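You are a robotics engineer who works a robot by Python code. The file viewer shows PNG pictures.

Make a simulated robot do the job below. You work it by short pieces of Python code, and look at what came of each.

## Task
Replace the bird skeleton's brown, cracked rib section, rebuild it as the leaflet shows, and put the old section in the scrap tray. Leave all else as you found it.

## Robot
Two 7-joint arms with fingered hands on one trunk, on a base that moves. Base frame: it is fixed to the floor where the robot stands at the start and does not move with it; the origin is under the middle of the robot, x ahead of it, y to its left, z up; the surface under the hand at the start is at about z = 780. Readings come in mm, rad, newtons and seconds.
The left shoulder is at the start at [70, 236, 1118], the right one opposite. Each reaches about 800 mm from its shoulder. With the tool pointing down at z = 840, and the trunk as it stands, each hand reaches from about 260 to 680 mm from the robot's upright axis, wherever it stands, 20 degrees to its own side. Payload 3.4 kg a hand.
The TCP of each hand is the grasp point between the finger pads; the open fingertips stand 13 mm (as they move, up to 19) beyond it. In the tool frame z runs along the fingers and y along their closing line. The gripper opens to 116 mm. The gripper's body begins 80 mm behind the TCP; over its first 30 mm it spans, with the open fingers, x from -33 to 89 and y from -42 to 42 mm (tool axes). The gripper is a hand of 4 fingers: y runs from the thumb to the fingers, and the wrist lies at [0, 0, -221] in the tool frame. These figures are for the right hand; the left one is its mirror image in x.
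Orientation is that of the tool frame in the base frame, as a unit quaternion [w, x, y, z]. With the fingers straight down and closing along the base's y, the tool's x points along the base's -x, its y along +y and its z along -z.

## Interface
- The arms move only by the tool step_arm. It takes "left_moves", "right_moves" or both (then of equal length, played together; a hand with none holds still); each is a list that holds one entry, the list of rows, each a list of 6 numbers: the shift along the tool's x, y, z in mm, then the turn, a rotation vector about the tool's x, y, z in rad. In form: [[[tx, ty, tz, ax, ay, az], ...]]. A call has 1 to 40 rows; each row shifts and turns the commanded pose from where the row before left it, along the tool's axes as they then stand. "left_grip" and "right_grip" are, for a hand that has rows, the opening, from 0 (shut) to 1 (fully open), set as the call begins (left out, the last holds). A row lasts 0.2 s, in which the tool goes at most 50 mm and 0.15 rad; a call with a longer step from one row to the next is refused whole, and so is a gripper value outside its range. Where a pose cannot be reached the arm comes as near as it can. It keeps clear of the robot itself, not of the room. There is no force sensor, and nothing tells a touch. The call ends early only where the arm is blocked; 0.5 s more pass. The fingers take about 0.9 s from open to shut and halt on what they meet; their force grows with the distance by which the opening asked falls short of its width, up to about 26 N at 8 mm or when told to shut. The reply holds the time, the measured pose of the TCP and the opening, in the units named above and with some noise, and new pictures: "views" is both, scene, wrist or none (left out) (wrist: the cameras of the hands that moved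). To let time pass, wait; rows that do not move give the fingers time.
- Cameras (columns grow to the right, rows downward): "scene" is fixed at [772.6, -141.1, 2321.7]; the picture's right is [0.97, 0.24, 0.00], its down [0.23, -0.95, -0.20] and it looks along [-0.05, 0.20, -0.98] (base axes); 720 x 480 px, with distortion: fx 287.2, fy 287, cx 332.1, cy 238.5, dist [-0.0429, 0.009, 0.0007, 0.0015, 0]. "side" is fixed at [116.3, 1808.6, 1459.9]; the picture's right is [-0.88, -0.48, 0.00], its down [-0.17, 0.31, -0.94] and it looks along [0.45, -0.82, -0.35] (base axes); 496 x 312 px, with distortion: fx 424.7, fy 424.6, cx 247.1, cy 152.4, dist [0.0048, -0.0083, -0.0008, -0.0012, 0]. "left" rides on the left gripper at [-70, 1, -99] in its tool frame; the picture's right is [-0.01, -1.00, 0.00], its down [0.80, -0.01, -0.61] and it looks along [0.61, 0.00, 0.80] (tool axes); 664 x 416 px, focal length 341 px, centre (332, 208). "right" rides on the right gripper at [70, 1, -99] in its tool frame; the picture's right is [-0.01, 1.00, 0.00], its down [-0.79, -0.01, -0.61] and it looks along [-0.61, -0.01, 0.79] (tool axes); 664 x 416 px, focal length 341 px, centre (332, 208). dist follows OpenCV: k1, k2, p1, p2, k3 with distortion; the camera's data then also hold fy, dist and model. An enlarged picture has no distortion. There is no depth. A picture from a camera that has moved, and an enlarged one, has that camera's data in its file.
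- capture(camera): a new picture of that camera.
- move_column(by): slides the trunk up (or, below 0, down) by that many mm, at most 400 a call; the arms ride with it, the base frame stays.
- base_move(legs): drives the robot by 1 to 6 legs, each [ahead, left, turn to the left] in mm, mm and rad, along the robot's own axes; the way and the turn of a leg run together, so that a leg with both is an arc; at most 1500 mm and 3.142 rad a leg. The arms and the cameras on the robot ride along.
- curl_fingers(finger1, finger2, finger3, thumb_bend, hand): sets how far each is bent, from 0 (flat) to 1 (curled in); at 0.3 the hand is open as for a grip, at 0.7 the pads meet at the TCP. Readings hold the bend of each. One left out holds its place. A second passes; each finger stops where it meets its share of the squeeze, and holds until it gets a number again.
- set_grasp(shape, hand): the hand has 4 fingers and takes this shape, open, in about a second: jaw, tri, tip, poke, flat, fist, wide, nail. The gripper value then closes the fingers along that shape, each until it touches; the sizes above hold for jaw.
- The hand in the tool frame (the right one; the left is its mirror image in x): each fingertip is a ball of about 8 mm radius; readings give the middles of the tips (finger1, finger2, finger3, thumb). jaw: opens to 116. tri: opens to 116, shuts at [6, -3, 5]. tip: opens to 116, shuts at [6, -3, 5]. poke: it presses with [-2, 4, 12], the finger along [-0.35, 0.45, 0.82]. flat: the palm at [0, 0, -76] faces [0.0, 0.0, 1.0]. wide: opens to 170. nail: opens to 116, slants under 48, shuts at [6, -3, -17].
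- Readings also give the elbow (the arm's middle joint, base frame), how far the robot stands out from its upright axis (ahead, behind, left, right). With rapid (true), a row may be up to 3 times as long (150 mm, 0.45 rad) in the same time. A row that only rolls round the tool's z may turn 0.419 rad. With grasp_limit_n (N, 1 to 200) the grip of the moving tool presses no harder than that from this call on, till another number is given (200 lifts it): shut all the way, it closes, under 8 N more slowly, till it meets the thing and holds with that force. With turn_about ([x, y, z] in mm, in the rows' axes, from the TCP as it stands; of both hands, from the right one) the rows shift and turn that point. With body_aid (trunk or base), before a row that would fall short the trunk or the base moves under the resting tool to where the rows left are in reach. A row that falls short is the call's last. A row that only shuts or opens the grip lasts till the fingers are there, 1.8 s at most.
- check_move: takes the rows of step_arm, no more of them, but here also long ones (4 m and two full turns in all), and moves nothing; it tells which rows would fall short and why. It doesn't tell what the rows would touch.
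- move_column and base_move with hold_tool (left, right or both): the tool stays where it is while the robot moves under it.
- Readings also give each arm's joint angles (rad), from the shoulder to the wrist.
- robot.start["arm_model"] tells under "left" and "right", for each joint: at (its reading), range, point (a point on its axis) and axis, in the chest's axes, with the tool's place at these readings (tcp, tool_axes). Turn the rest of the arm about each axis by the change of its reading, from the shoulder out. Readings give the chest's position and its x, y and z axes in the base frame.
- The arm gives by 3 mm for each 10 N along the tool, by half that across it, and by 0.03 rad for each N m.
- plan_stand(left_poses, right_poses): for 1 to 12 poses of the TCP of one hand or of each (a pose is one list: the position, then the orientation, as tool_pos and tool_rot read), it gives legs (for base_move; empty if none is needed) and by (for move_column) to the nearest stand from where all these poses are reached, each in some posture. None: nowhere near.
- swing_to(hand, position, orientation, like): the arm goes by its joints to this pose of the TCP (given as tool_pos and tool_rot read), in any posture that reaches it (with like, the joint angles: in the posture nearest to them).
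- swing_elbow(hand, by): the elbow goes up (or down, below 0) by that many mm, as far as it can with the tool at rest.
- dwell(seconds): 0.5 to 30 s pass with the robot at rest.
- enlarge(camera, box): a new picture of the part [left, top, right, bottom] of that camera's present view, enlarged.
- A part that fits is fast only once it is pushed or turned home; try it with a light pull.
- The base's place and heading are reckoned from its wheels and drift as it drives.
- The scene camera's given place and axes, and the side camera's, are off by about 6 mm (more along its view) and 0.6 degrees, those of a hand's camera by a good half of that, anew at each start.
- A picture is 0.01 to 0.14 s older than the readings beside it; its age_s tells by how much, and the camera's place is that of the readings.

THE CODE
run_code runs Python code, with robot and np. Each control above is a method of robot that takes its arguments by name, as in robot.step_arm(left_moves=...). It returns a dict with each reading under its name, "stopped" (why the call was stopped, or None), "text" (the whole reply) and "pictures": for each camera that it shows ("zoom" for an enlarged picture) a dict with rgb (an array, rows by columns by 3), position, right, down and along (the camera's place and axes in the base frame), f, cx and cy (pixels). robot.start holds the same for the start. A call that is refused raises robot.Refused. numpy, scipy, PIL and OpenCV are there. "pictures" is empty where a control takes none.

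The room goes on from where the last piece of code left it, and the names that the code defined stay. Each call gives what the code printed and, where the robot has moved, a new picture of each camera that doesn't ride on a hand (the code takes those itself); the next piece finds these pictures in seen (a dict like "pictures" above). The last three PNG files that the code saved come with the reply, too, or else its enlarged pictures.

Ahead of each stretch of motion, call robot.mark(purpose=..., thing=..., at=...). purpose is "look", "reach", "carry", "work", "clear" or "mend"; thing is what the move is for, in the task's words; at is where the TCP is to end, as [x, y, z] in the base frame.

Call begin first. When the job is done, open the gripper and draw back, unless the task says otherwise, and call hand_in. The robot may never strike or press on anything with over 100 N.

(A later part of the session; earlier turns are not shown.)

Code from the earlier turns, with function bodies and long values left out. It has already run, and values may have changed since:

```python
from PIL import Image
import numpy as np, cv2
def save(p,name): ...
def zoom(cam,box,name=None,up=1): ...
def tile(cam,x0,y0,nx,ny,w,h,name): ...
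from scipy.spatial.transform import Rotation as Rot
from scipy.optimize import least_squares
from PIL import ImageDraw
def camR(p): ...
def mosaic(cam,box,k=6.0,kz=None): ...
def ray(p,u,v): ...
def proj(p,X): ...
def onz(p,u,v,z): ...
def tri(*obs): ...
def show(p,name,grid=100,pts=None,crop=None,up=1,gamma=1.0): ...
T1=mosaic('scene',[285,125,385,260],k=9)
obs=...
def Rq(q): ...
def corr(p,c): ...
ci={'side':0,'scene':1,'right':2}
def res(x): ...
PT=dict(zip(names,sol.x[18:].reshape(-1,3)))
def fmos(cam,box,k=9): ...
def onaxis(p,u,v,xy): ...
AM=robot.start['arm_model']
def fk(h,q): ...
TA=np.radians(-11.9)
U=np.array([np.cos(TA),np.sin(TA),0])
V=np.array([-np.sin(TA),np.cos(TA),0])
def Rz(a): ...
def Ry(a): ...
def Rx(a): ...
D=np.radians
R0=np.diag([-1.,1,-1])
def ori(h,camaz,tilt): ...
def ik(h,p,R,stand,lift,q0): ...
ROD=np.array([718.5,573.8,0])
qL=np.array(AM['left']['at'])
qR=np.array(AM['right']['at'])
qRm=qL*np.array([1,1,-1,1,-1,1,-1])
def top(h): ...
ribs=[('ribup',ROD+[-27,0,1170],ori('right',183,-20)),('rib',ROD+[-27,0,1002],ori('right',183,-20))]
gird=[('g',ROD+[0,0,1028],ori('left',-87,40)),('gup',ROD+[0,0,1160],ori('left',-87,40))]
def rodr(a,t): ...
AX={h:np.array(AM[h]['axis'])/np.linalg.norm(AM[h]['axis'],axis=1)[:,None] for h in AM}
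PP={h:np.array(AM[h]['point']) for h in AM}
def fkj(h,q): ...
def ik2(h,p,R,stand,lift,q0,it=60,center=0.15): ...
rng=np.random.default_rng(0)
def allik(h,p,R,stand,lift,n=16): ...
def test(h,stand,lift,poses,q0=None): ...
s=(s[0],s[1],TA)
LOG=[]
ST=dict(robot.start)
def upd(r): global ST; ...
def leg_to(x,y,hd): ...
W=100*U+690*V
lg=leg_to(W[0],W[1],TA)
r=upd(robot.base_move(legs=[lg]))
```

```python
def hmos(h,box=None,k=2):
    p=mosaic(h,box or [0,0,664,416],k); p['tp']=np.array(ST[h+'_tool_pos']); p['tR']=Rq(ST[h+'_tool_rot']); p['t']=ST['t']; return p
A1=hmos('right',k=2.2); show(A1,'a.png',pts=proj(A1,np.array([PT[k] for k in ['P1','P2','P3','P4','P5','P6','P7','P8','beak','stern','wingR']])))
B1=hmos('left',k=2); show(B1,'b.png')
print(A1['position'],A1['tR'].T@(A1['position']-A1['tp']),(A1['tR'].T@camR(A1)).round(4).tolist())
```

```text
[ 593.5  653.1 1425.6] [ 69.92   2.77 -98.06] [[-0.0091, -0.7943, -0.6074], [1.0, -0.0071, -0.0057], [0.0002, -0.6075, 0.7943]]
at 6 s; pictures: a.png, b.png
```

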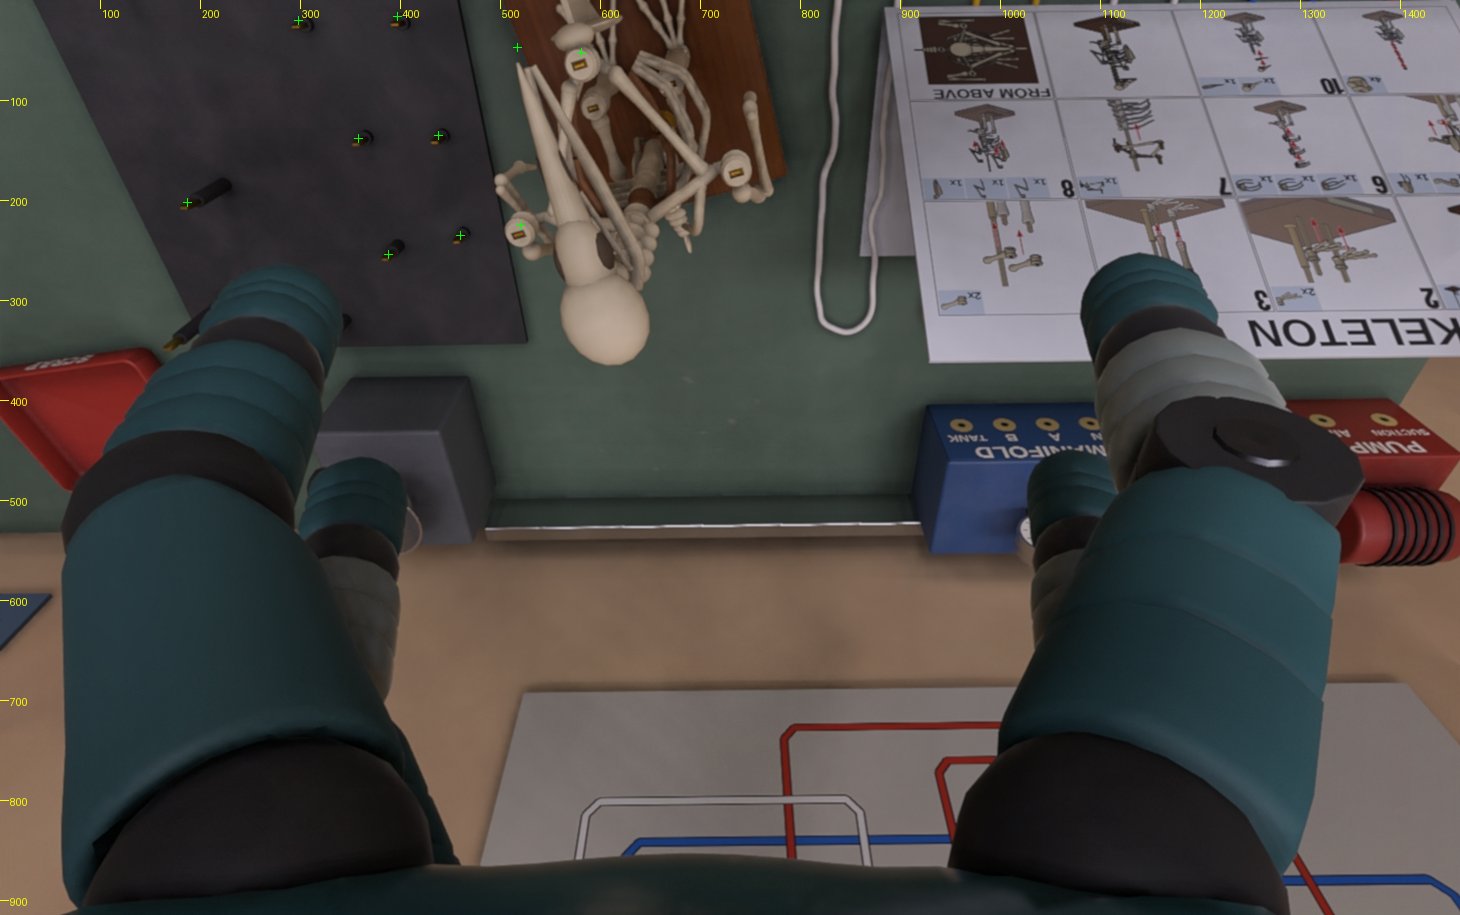

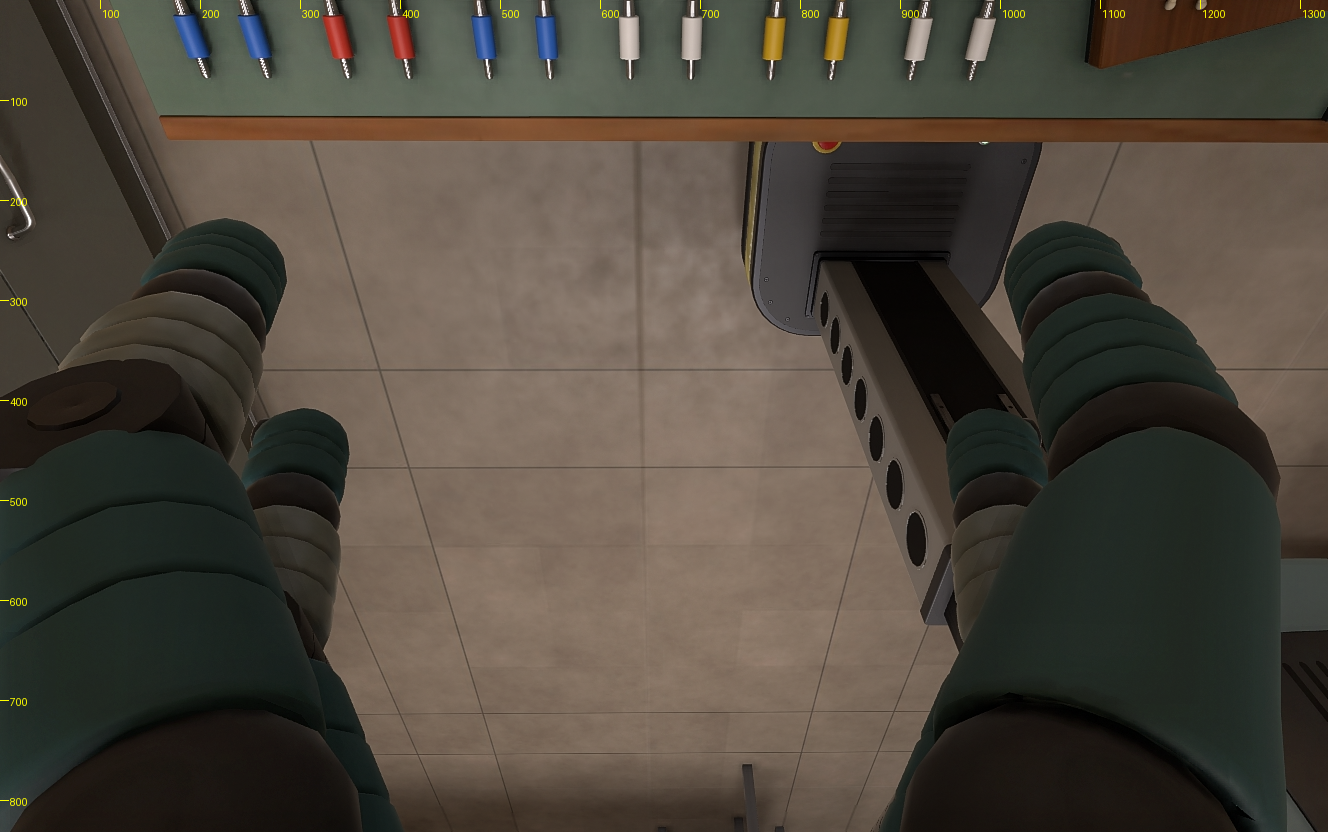

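```python
A1z=hmos('right',[60,0,380,190],k=6); show(A1z,'a.png',crop=[900,0,1920,1140])
show(A1z,'b.png',crop=[0,0,1100,1000],gamma=.7)
CMD={h:[np.array(ST[h+'_tool_pos']),Rq(ST[h+'_tool_rot'])] for h in ['left','right']}
def plan(h,wps,start=None,ease=True):
    """wps: (p,R,mm per row[,corner radius]); returns the list of poses, one a row"""
    p0,Ra=start or CMD[h]
    P=[np.array(p0,float)]+[np.array(w[0],float) for w in wps]; Rs=[Ra]
    for w in wps: Rs.append(Rs[-1] if w[1] is None else w[1])
    dp=[];dr=[];dv=[];seg=[]
    for i,w in enumerate(wps):
        rv=Rot.from_matrix(Rs[i].T@Rs[i+1]).as_rotvec(); L=np.linalg.norm(P[i+1]-P[i]); n=int(max(8,L*2,np.linalg.norm(rv)*200))
        for k in range(1 if i else 0,n+1):
            dp.append(P[i]+(P[i+1]-P[i])*k/n); dr.append(Rs[i]@Rot.from_rotvec(rv*k/n).as_matrix()); dv.append(w[2]); seg.append(i+k/n)
    dp=np.array(dp); seg=np.array(seg)
    for i,w in enumerate(wps[:-1]):
        if len(w)>3 and w[3]>0:
            La=np.linalg.norm(P[i+1]-P[i]); Lb=np.linalg.norm(P[i+2]-P[i+1]); fa=min(.5,w[3]/max(La,1e-6)); fb=min(.5,w[3]/max(Lb,1e-6))
            idx=np.where((seg>=i+1-fa)&(seg<=i+1+fb))[0]; a,b=dp[idx[0]].copy(),dp[idx[-1]].copy(); t=np.linspace(0,1,len(idx))[:,None]
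            dp[idx]=(1-t)**2*a+2*t*(1-t)*P[i+1]+t**2*b
    ds=np.linalg.norm(np.diff(dp,axis=0),axis=1); da=np.array([np.linalg.norm(Rot.from_matrix(dr[k].T@dr[k+1]).as_rotvec()) for k in range(len(ds))])
    s=np.maximum(ds,da*300)+1e-9; v=np.minimum(np.array(dv[1:],float)*s/np.maximum(ds,1e-9),42.)
    acc=14.
    if ease:
        v[0]=min(v[0],8); v[-1]=min(v[-1],5)
    for k in range(1,len(v)): v[k]=min(v[k],np.sqrt(v[k-1]**2+2*acc*s[k]))
    for k in range(len(v)-2,-1,-1): v[k]=min(v[k],np.sqrt(v[k+1]**2+2*acc*s[k]))
    T=np.r_[0,np.cumsum(s/v)]; n=max(1,int(np.ceil(T[-1]-1e-6))); out=[]
    for t in np.linspace(0,T[-1],n+1)[1:]:
        k=min(np.searchsorted(T,t,side='right')-1,len(T)-2); f=(t-T[k])/(T[k+1]-T[k])
        out.append((dp[k]+(dp[k+1]-dp[k])*f,dr[k]@Rot.from_rotvec(Rot.from_matrix(dr[k].T@dr[k+1]).as_rotvec()*f).as_matrix()))
    return out
def torows(h,poses):
    p,R=CMD[h]; rows=[]
    for q,Q in poses:
        rows.append([float(x) for x in np.r_[R.T@(q-p),Rot.from_matrix(R.T@Q).as_rotvec()]]); p,R=q,Q
    return rows
HIST=[]
def report(h):
    p=np.array(ST[h+'_tool_pos']); R=Rq(ST[h+'_tool_rot']); c=robot.capture(camera=h)['pictures'][h]
    HIST.append(dict(h=h,t=ST['t'],cp=CMD[h][0].copy(),cR=CMD[h][1].copy(),p=p,R=R,camp=c['position'],camR=camR(c)))
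    print(h,'t',ST['t'],'pos',p,'off',p-CMD[h][0],'rot(mrad)',1000*Rot.from_matrix(R@CMD[h][1].T).as_rotvec(),'gap',ST[h+'_finger_gap'],'q',ST[h+'_joint angles'])
def play(h,poses,grip=None,quiet=False,**kw):
    for i in range(0,len(poses),40):
        ch=poses[i:i+40]; a={h+'_moves':[torows(h,ch)]}
        if grip is not None and i==0: a[h+'_grip']=float(grip)
        r=upd(robot.step_arm(**a,**kw)); CMD[h]=[ch[-1][0].copy(),ch[-1][1].copy()]
        if r['stopped']: print(r['text']); raise RuntimeError('stopped')
    if not quiet: report(h)
    return r
def go(h,wps,grip=None,**kw): return play(h,plan(h,wps),grip,**kw)
def chk(h,wps):
    ps=plan(h,wps); print(len(ps),'rows'); print(robot.check_move(**{h+'_moves':[torows(h,ps)[:40]]})['text'])
def grip(h,g,**kw): return play(h,[(CMD[h][0].copy(),CMD[h][1].copy())],g,**kw)
report('right')
pre=ROD+np.array([-18,-1,1215])
chk('right',[((CMD['right'][0]+pre)/2,ori('right',85,0),30),(pre,ori('right',3,0),30),(pre-[0,0,75],None,10)])
```

```text
right t 6.2 pos [ 661.   635.4 1327.4] off [0. 0. 0.] rot(mrad) [0. 0. 0.] gap 116.0 q [2.354, -0.194, -1.574, 0.728, 2.243, -2.009, -0.494]
31 rows
every row is in reach
right fingertips at the last pose, as now bent (base frame): [[722.0, 509.0, 1134.0], [684.0, 507.0, 1134.0], [677.0, 639.0, 1134.0], [715.0, 641.0, 1134.0]]
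at 6 s; pictures: scene, side, a.png, b.png
```

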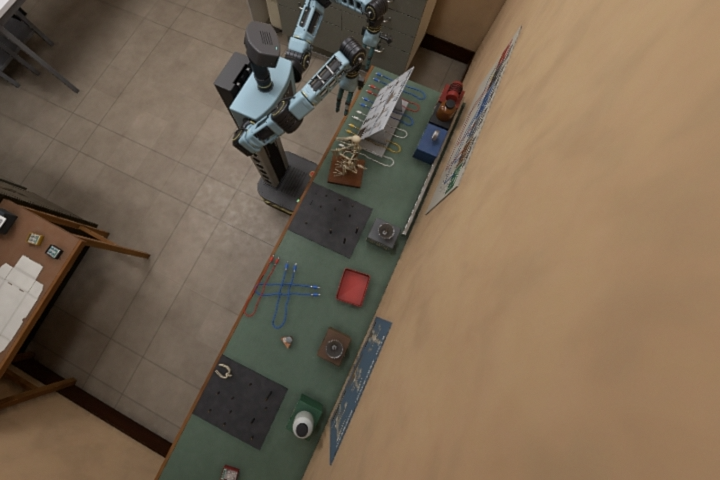

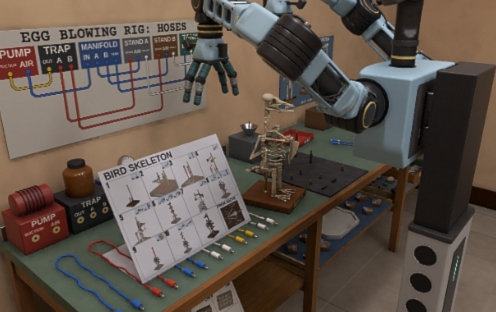

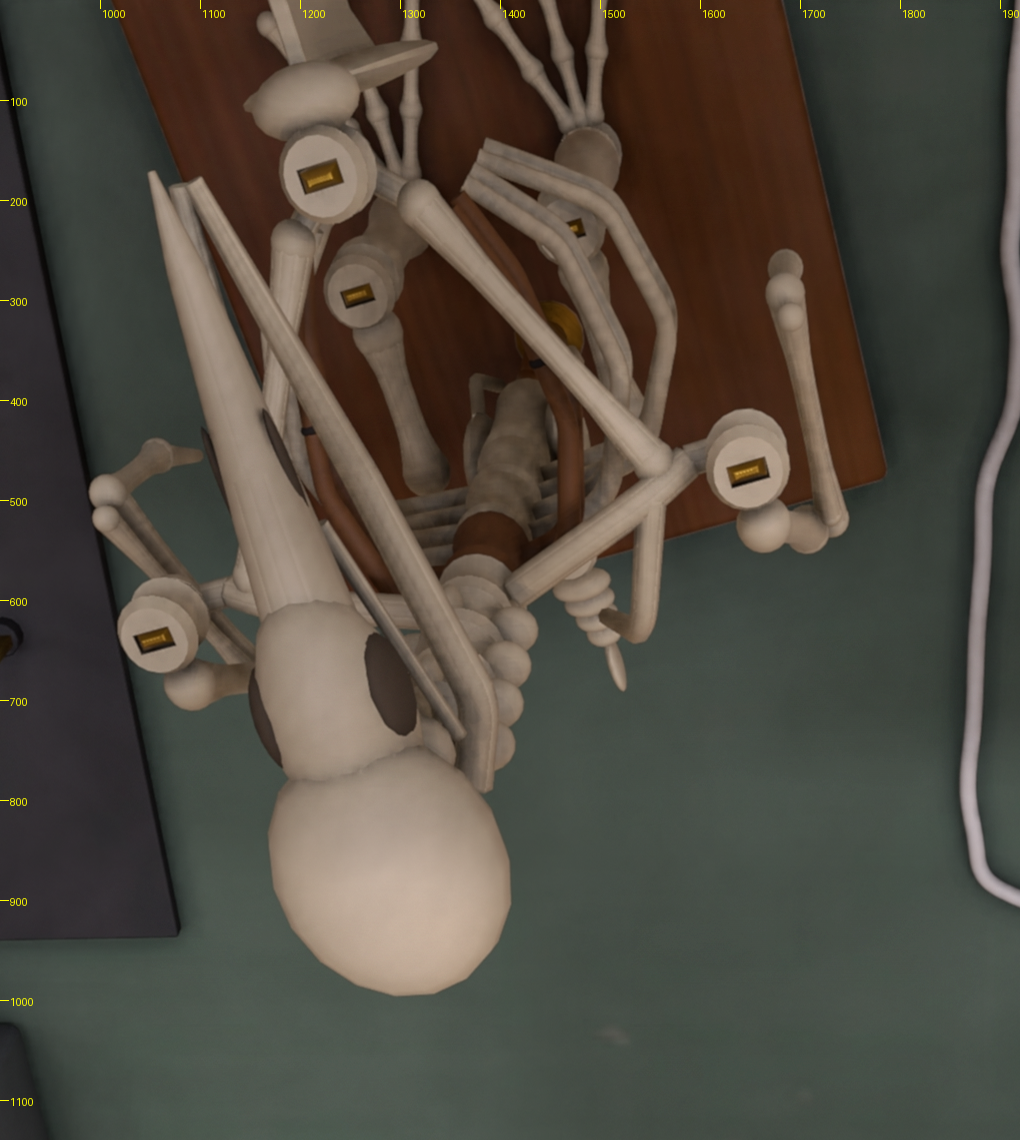

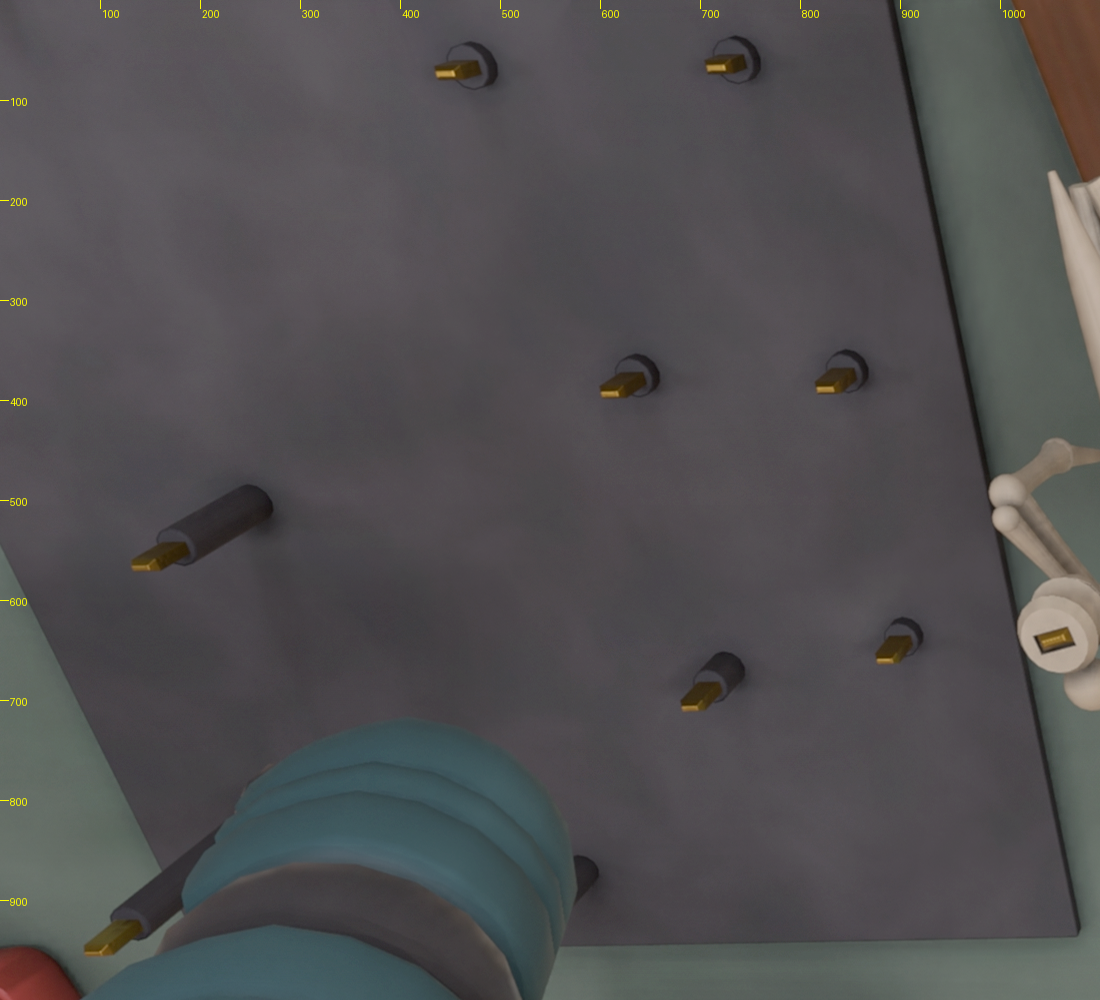

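```python
robot.mark(purpose='reach',thing='skull',at=[700,573,1141])
mid=(CMD['right'][0]+pre)/2
go('right',[(mid,ori('right',85,0),30)],grip=0.6)
A2=hmos('right',[100,0,560,260],k=6); 
print(ST['right_fingertips'])
go('right',[(pre,ori('right',3,0),30)])
A3=hmos('right',[100,0,664,300],k=6)
show(A2,'a.png',up=.5); show(A3,'b.png',up=.45)
```

```text
right t 9.9 pos [ 680.2  604.5 1270.9] off [-0.55  0.4  -0.3 ] rot(mrad) [-1.47 -1.35  0.98] gap 68.8 q [2.379, -0.023, -1.817, 1.038, 2.386, -1.78, 0.918]
[[18.6, 42.6, 5.7], [-18.7, 41.6, 5.4], [-19.4, -41.7, 5.0], [19.1, -43.1, 5.0]]
right t 13.0 pos [ 698.9  573.3 1215.9] off [-1.6  0.5  0.9] rot(mrad) [-0.1   4.   -0.37] gap 68.8 q [2.381, 0.052, -2.005, 1.203, 2.447, -1.593, 2.276]
at 13 s; pictures: scene, side, a.png, b.png
```

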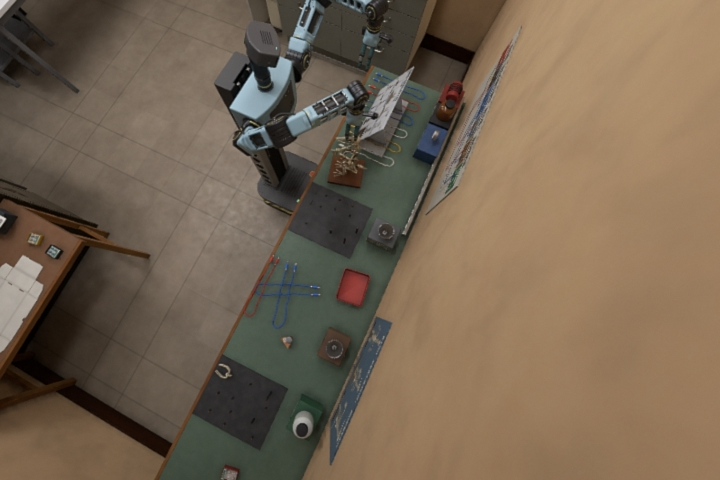

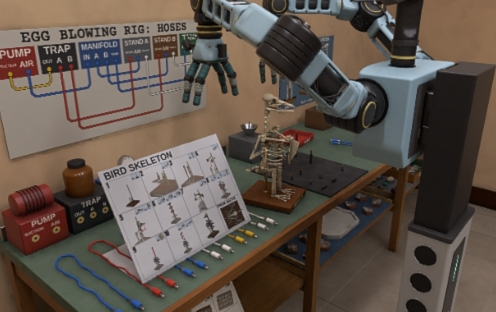

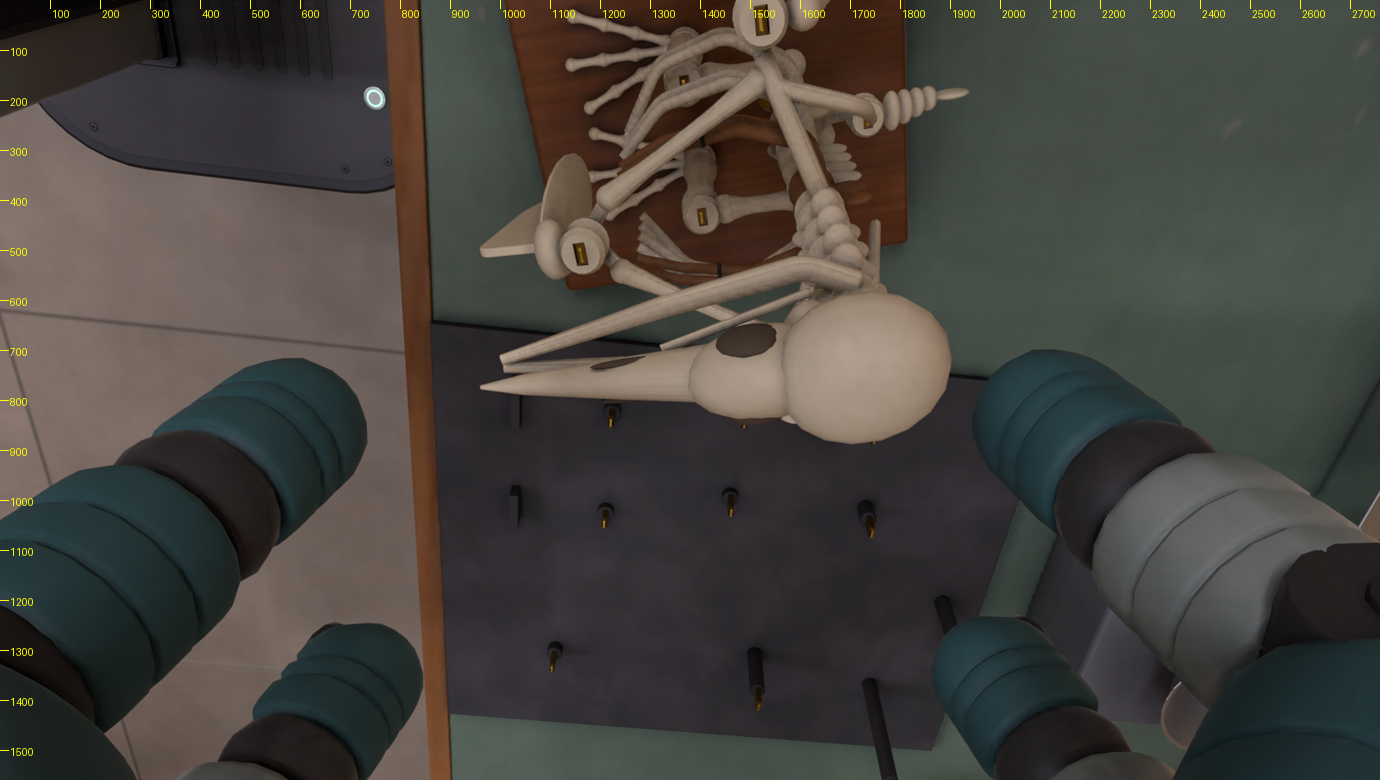

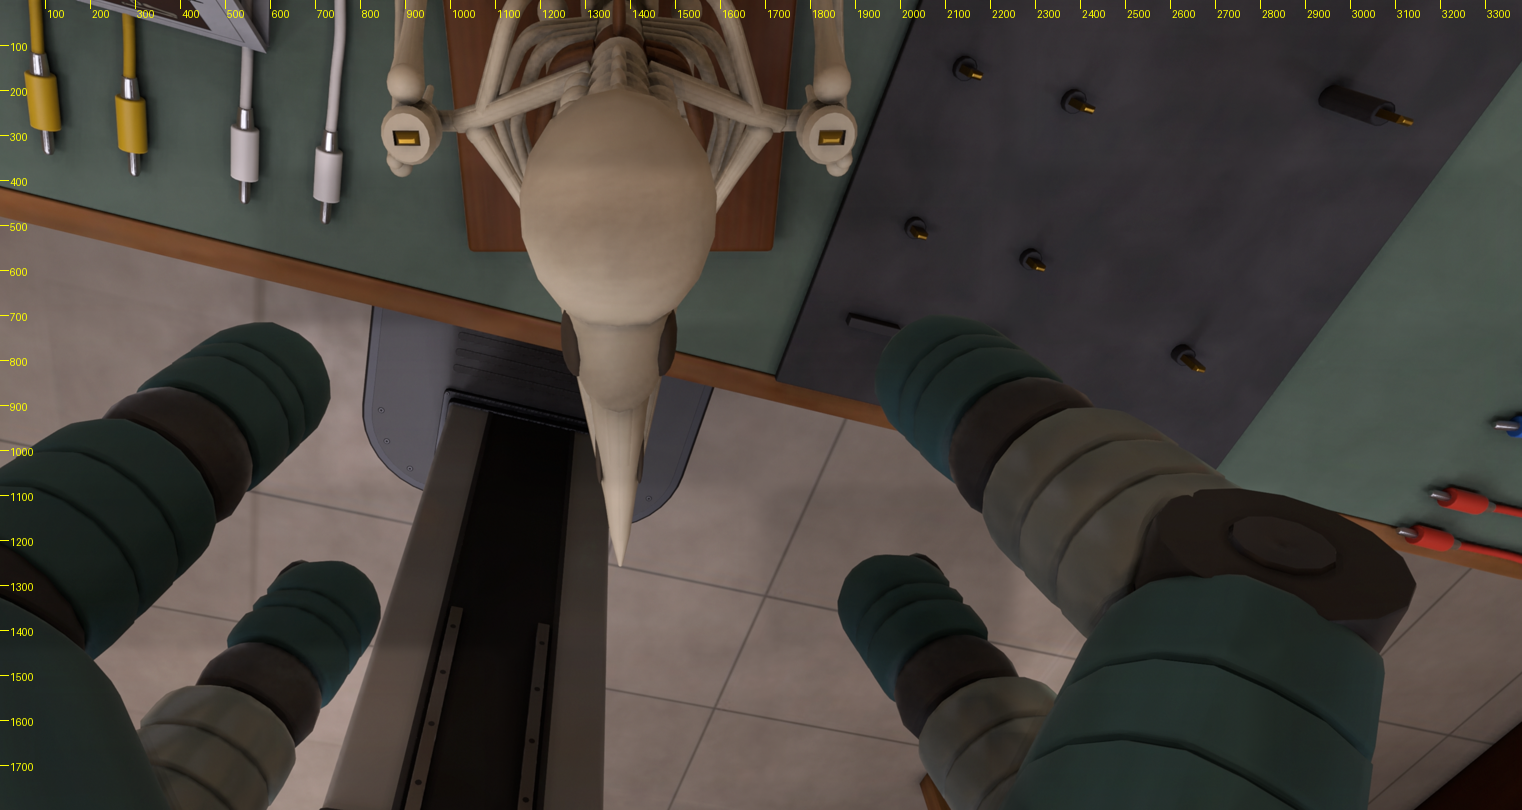

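```python
for H_ in HIST: print(H_['R'].T@(H_['camp']-H_['p']),H_['cR'].T@(H_['camp']-H_['cp']),1000*Rot.from_matrix(H_['R'].T@H_['camR']@(HIST[0]['R'].T@HIST[0]['camR']).T).as_rotvec())
def sheet(items,name,half=30,up=4,cols=5,gamma=.7):
    ims=[]
    for lab,p,(u,v) in items:
        u,v=int(round(u)),int(round(v)); a=np.pad(p['rgb'],((half*4,half*4),(half*4,half*4),(0,0)))[v+3*half:v+5*half,u+3*half:u+5*half]
        if a.shape[:2]!=(2*half,2*half): a=np.zeros((2*half,2*half,3),np.uint8)
        im=Image.fromarray((255*(a/255.)**gamma).astype(np.uint8)).resize((2*half*up,2*half*up),Image.BICUBIC); d=ImageDraw.Draw(im); c=half*up
        for k in range(-half//10*10,half,10):
            L=10 if k==0 else 5
            d.line([c+k*up,0,c+k*up,L],fill=(0,255,255)); d.line([0,c+k*up,L,c+k*up],fill=(0,255,255))
        d.ellipse([c-1,c-1,c+1,c+1],fill=(0,255,0)); d.text((14,2*c-14),f'{lab} {u},{v}',fill=(255,255,0)); ims.append(np.array(im))
    while len(ims)%cols: ims.append(np.zeros_like(ims[0]))
    Image.fromarray(np.vstack([np.hstack(ims[i:i+cols]) for i in range(0,len(ims),cols)])).save(name)
OB={
'stern':[(A1z,1221,178),(A2,1163,510)],
'wingL':[(A1z,1649,472),(A2,1524,40),(A3,904,312)],
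'wingR':[(A1z,1054,640),(A3,1848,310)],
'beak':[(A1z,1052,173),(A2,962,774),(A3,1377,1256)],
'kneeR':[(A1z,1257,295),(A2,1404,434)],
'P1':[(A1z,717,68),(A2,1222,846),(A3,2050,526)],
'P2':[(A1z,446,73),(A2,1208,1048),(A3,2310,596)],
'P3':[(A1z,826,389),(A3,2172,168)],
'P4':[(A1z,610,394),(A2,1462,1026),(A3,2421,244)],
'P6':[(A1z,692,706),(A2,1744,1070)],
'P7':[(A2,1106,1338),(A3,2666,821)],
'P8':[(A1z,141,566),(A2,1518,1414),(A3,3126,272)],
}
sheet([(k,o[0],o[1:]) for k in OB for o in OB[k]],'a.png',cols=6)
```

```text
[ 69.92   2.77 -98.06] [ 69.92   2.77 -98.06] [0. 0. 0.]
[ 71.07   1.72 -98.69] [ 71.55   0.92 -98.3 ] [-1.54 -0.23  0.17]
[ 72.39   0.37 -97.39] [ 71.21  -0.17 -98.  ] [-1.25  1.8  -2.85]
at 13 s; pictures: a.png
```

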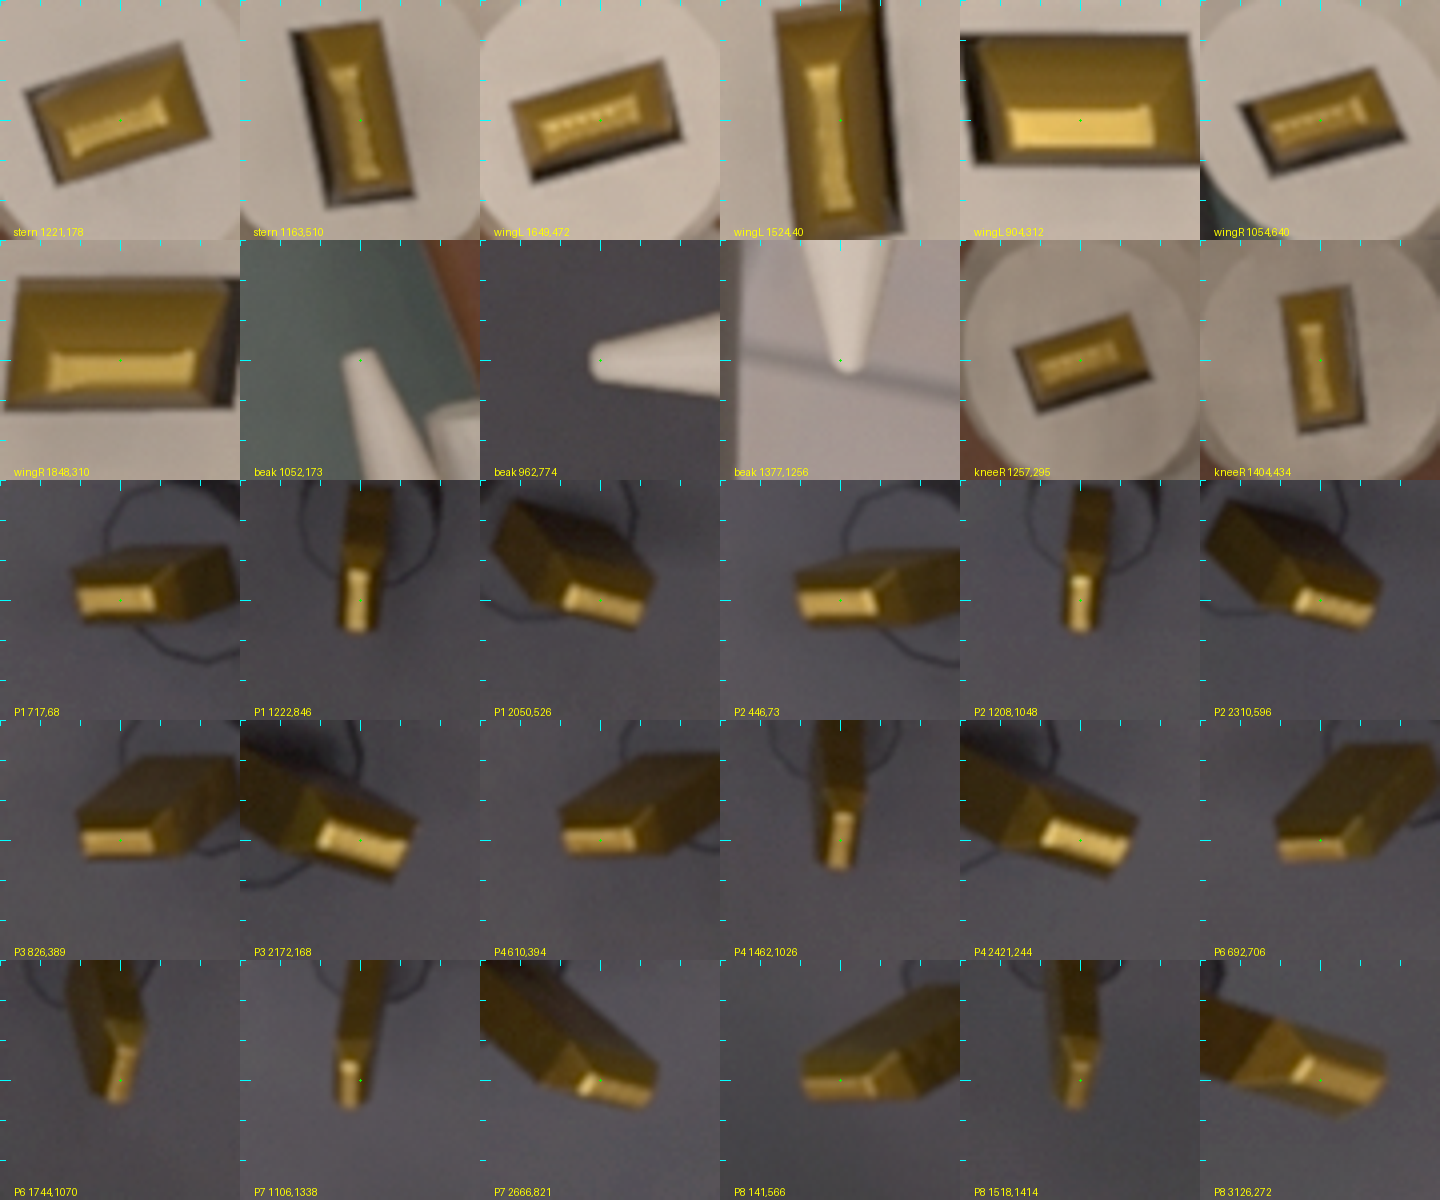

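```python
dd={'stern':[(-.7,1.2),(-1.2,.7)],'wingL':[(-2.5,.3),(-2.5,4.2),(.3,2)],'wingR':[(-.8,0),(.5,2.8)],'beak':[(0,0),(0,.5),(2,0)],'kneeR':[(-.6,.5),(-1,2)],
'P1':[(-1,0),(-.6,.3),(.7,1)],'P2':[(-.6,.6),(0,1),(3.5,2)],'P3':[(-.5,.4),(1,1.3)],'P4':[(-.2,0),(.3,.3),(1.3,.8)],'P6':[(-2,2),(.3,-1.3)],'P7':[(-2.7,1.2),(4,2.3)],'P8':[(-.3,1.8),(-.8,1.2),(4.5,.8)]}
OB={k:[(o[0],o[1]+d[0],o[2]+d[1]) for o,d in zip(OB[k],dd[k])] for k in OB}
OB['P5']=[(A1z,886,659)]
for k in OB:
    if k in obs: OB[k]+=[o for o in obs[k] if o[0]['cam']!='right']
OB['P5'].append((T1,612,716))
def hcorr(p,he,vn=None):
    """he: mount correction in the camera's own axes; vn: pose error of this view (base axes, about the TCP)"""
    q=dict(p); R=camR(p); pos=p['position']+R@he[:3]; R=R@Rot.from_rotvec(he[3:]).as_matrix()
    if vn is not None:
        Q=Rot.from_rotvec(vn[3:]).as_matrix(); pos=p['tp']+Q@(pos-p['tp'])+vn[:3]; R=Q@R
    q.update(position=pos,right=R[:,0],down=R[:,1],along=R[:,2]); return q
def BA(OB,sp=0.5,sr=0.0015,extra=None,verbose=True):
    names=list(OB); views=sorted({o[0]['t'] for k in OB for o in OB[k] if o[0]['cam']=='right'}); nv=len(views)
    X0=np.array([tri(*OB[k])[0] for k in names])
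    pics={id(o[0]):o[0] for k in OB for o in OB[k]}
    grp={i:[(j,o[1],o[2]) for j,k in enumerate(names) for o in OB[k] if id(o[0])==i] for i in pics}
    def unpack(x): return x[:6],x[6:18].reshape(2,6),x[18:18+6*nv].reshape(nv,6),x[18+6*nv:].reshape(-1,3)
    def res(x):
        he,C,VN,X=unpack(x); r=[]
        for i,p in pics.items():
            g=np.array(grp[i])
            if p['cam']=='right': q=hcorr(p,he,VN[views.index(p['t'])]); s=1.0
            else: q=corr(p,C[ci[p['cam']]]); s=2.0
            r+=list(((proj(q,X[g[:,0].astype(int)])-g[:,1:])/s).ravel())
        r+=list(he[:3]/2.5)+list(he[3:]/.005)+list(C[:,:3].ravel()/10)+list(C[:,3:].ravel()/.01)+list(VN[:,:3].ravel()/sp)+list(VN[:,3:].ravel()/sr)
        P=dict(zip(names,X)); r+=[(P['wingL'][2]-P['wingR'][2])/.3,(P['P3'][2]-P['P4'][2])/.2,(P['P3'][2]-P['P5'][2])/.2]
        if extra: r+=extra(P)
        return np.array(r)
    s=least_squares(res,np.r_[np.zeros(18+6*nv),X0.ravel()],x_scale='jac')
    he,C,VN,X=unpack(s.x); sd=np.sqrt(np.diag(np.linalg.inv(s.jac.T@s.jac)))
    if verbose:
        print('cost',2*s.cost,'dof',len(s.fun)-len(s.x),'he',he[:3],1000*he[3:],'sd',sd[:3],1000*sd[3:6]); print('VN',np.c_[VN[:,:3],1000*VN[:,3:]])
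    return he,C,dict(zip(views,VN)),dict(zip(names,X)),dict(zip(names,sd[18+6*nv:].reshape(-1,3)))
o=BA(OB,sp=.03,sr=.0001)
HE,C2,VN,PW,SD=BA(OB)
for k in PW: print(k,PW[k],SD[k],o[3][k])
```

```text
cost 35.196549644564364 dof 68 he [ 2.03  0.19 -0.11] [ 3.   -1.23  8.25] sd [0.26 1.46 1.92] [0.74 1.55 2.02]
VN [[-0.01  0.01 -0.01  0.06  0.03  0.01]
 [-0.   -0.03  0.01 -0.08  0.03 -0.01]
 [ 0.01  0.01  0.    0.03 -0.04 -0.  ]]
cost 9.530947881948306 dof 68 he [ 1.41 -0.23 -0.23] [3.85 3.93 0.4 ] sd [0.5  1.56 1.97] [1.3  2.35 2.98]
VN [[-0.18  0.13 -0.07  0.52  0.18  1.15]
 [ 0.08 -0.27 -0.06 -0.41  0.32  0.1 ]
 [ 0.07  0.14  0.13 -0.05 -0.5  -1.09]]
stern [ 643.07  570.1  1023.15] [0.46 0.48 3.13] [ 643.1   570.52 1025.01]
wingL [ 706.01  633.23 1033.47] [0.46 0.46 3.1 ] [ 706.28  632.67 1035.41]
wingR [ 711.59  512.97 1033.4 ] [0.55 0.64 3.1 ] [ 710.73  512.97 1035.36]
beak [ 625.22  569.23 1121.81] [0.46 0.42 2.8 ] [ 625.21  569.71 1122.89]
kneeR [682.47 545.91 907.79] [0.55 0.7  3.9 ] [682.18 546.05 910.36]
P1 [615.58 403.18 804.52] [0.95 1.15 3.95] [614.21 404.63 807.8 ]
P2 [600.98 332.58 804.31] [1.17 1.48 3.98] [598.99 334.45 807.46]
P3 [695.88 396.61 808.96] [0.94 1.17 3.98] [693.94 397.39 812.37]
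P4 [683.36 335.95 808.97] [1.11 1.45 3.98] [680.98 337.19 812.38]
P6 [771.42 317.87 819.24] [1.29 1.67 4.07] [768.57 318.03 822.19]
P7 [547.53 221.16 811.37] [1.61 2.09 4.02] [544.85 223.98 814.5 ]
P8 [691.3  201.58 845.68] [1.54 2.13 3.91] [687.61 203.04 848.35]
P5 [773.44 379.02 808.95] [1.14 1.33 3.98] [771.06 379.   812.36]
at 13 s; pictures: none, as the robot has not moved
```

```python
FC={'side':C2[0],'scene':C2[1]}
YB=2.65; XB=Rz(D(YB))@[1,0,0]; YBv=Rz(D(YB))@[0,1,0]
ROD=np.array([722.7,573.8,0])
def hview(h='right',box=None,k=6):
    p=hmos(h,box,k); p['cp']=CMD[h][0].copy(); p['cR']=CMD[h][1].copy(); return p
go('right',[(np.array([705.3,572.7,1138]),ori('right',YB,0),16)],grip=0.5)
G0=hview(box=[150,20,514,400],k=3); show(G0,'a.png')
Sg=fmos('side',[240,60,320,130],k=12); show(Sg,'b.png')
```

```text
right t 14.8 pos [ 705.   574.2 1136.9] off [-0.3  1.5 -1.1] rot(mrad) [-2.   -0.05 -0.26] gap 57.8 q [2.304, 0.073, -2.07, 1.363, 2.382, -1.398, 2.335]
at 15 s; pictures: scene, side, a.png, b.png
```

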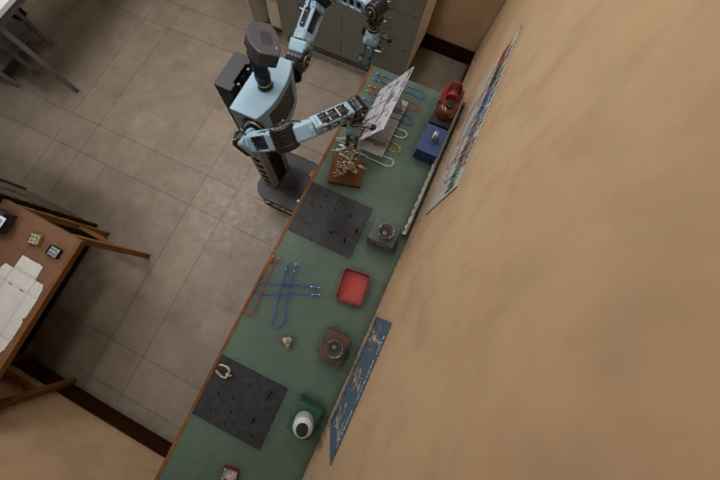

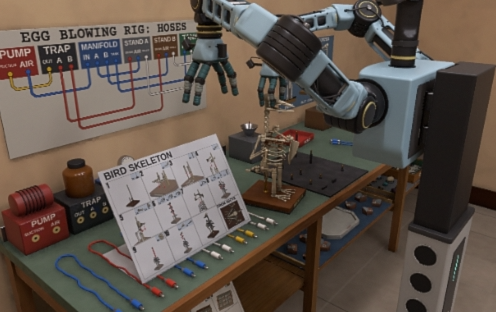

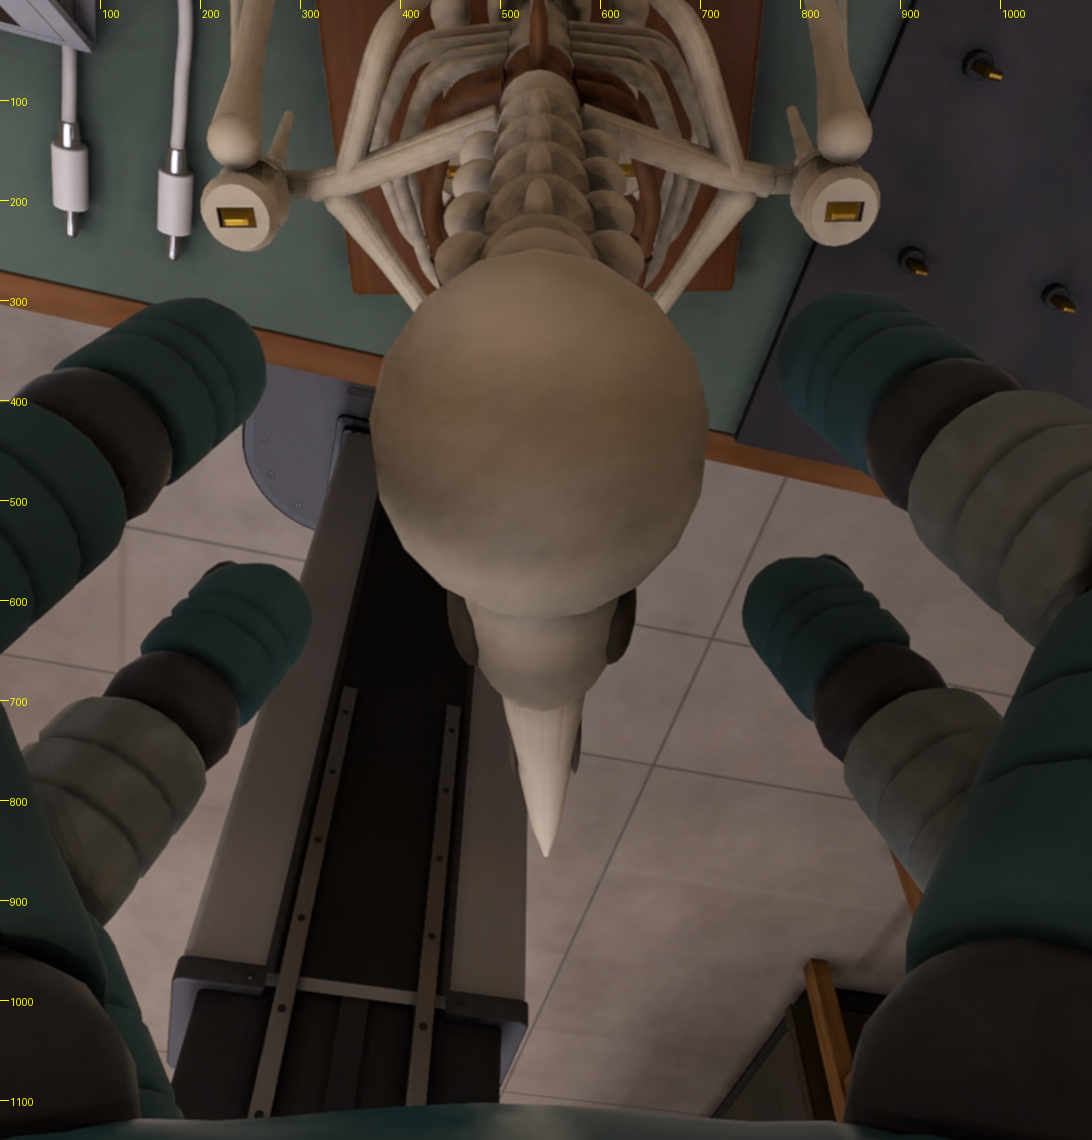

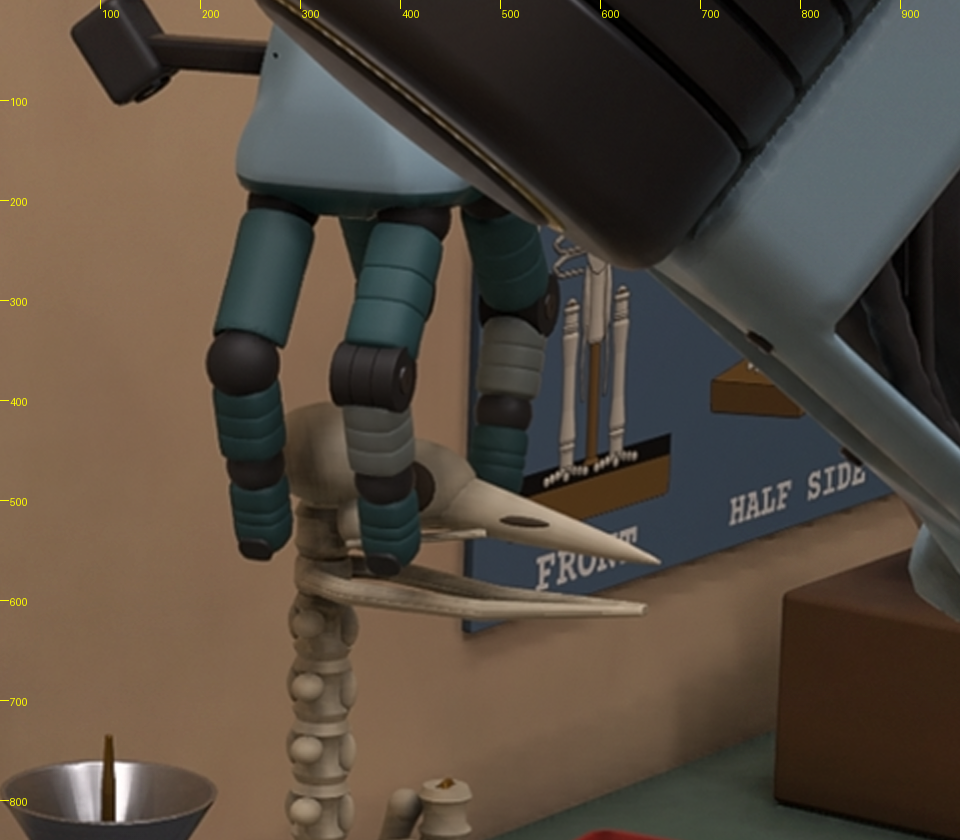

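```python
def rel(h,d,v=8,grip=None,**kw): return go(h,[(CMD[h][0]+np.array(d,float),None,v)],grip,**kw)
rel('right',-1.8*YBv+[0,0,3],grip=0.40)
G1=hview(box=[200,60,464,320],k=4)
grip('right',0,grasp_limit_n=12); print(ST['right_fingertips'],ST['right_bend'])
G2=hview(box=[200,60,464,320],k=4)
Image.fromarray(np.hstack([G1['rgb'],G2['rgb']])).resize((1584,780)).save('a.png')
Sg=fmos('side',[250,75,310,125],k=14); show(Sg,'b.png')
```

```text
right t 15.7 pos [ 704.4  571.5 1141.6] off [-0.98  0.6   0.6 ] rot(mrad) [-2.   -0.05 -0.26] gap 40.1 q [2.309, 0.082, -2.068, 1.363, 2.382, -1.407, 2.33]
right t 17.1 pos [ 704.4  571.6 1141.7] off [-0.98  0.7   0.7 ] rot(mrad) [-2.   -0.05 -0.26] gap 23.9 q [2.309, 0.082, -2.068, 1.363, 2.382, -1.408, 2.33]
[[19.1, 22.9, 5.0], [-19.3, 15.2, 5.7], [-19.2, -16.7, 4.8], [18.3, -22.7, 4.7]] [0.6, 0.65, 0.64, 0.6]
at 17 s; pictures: scene, side, a.png, b.png
```

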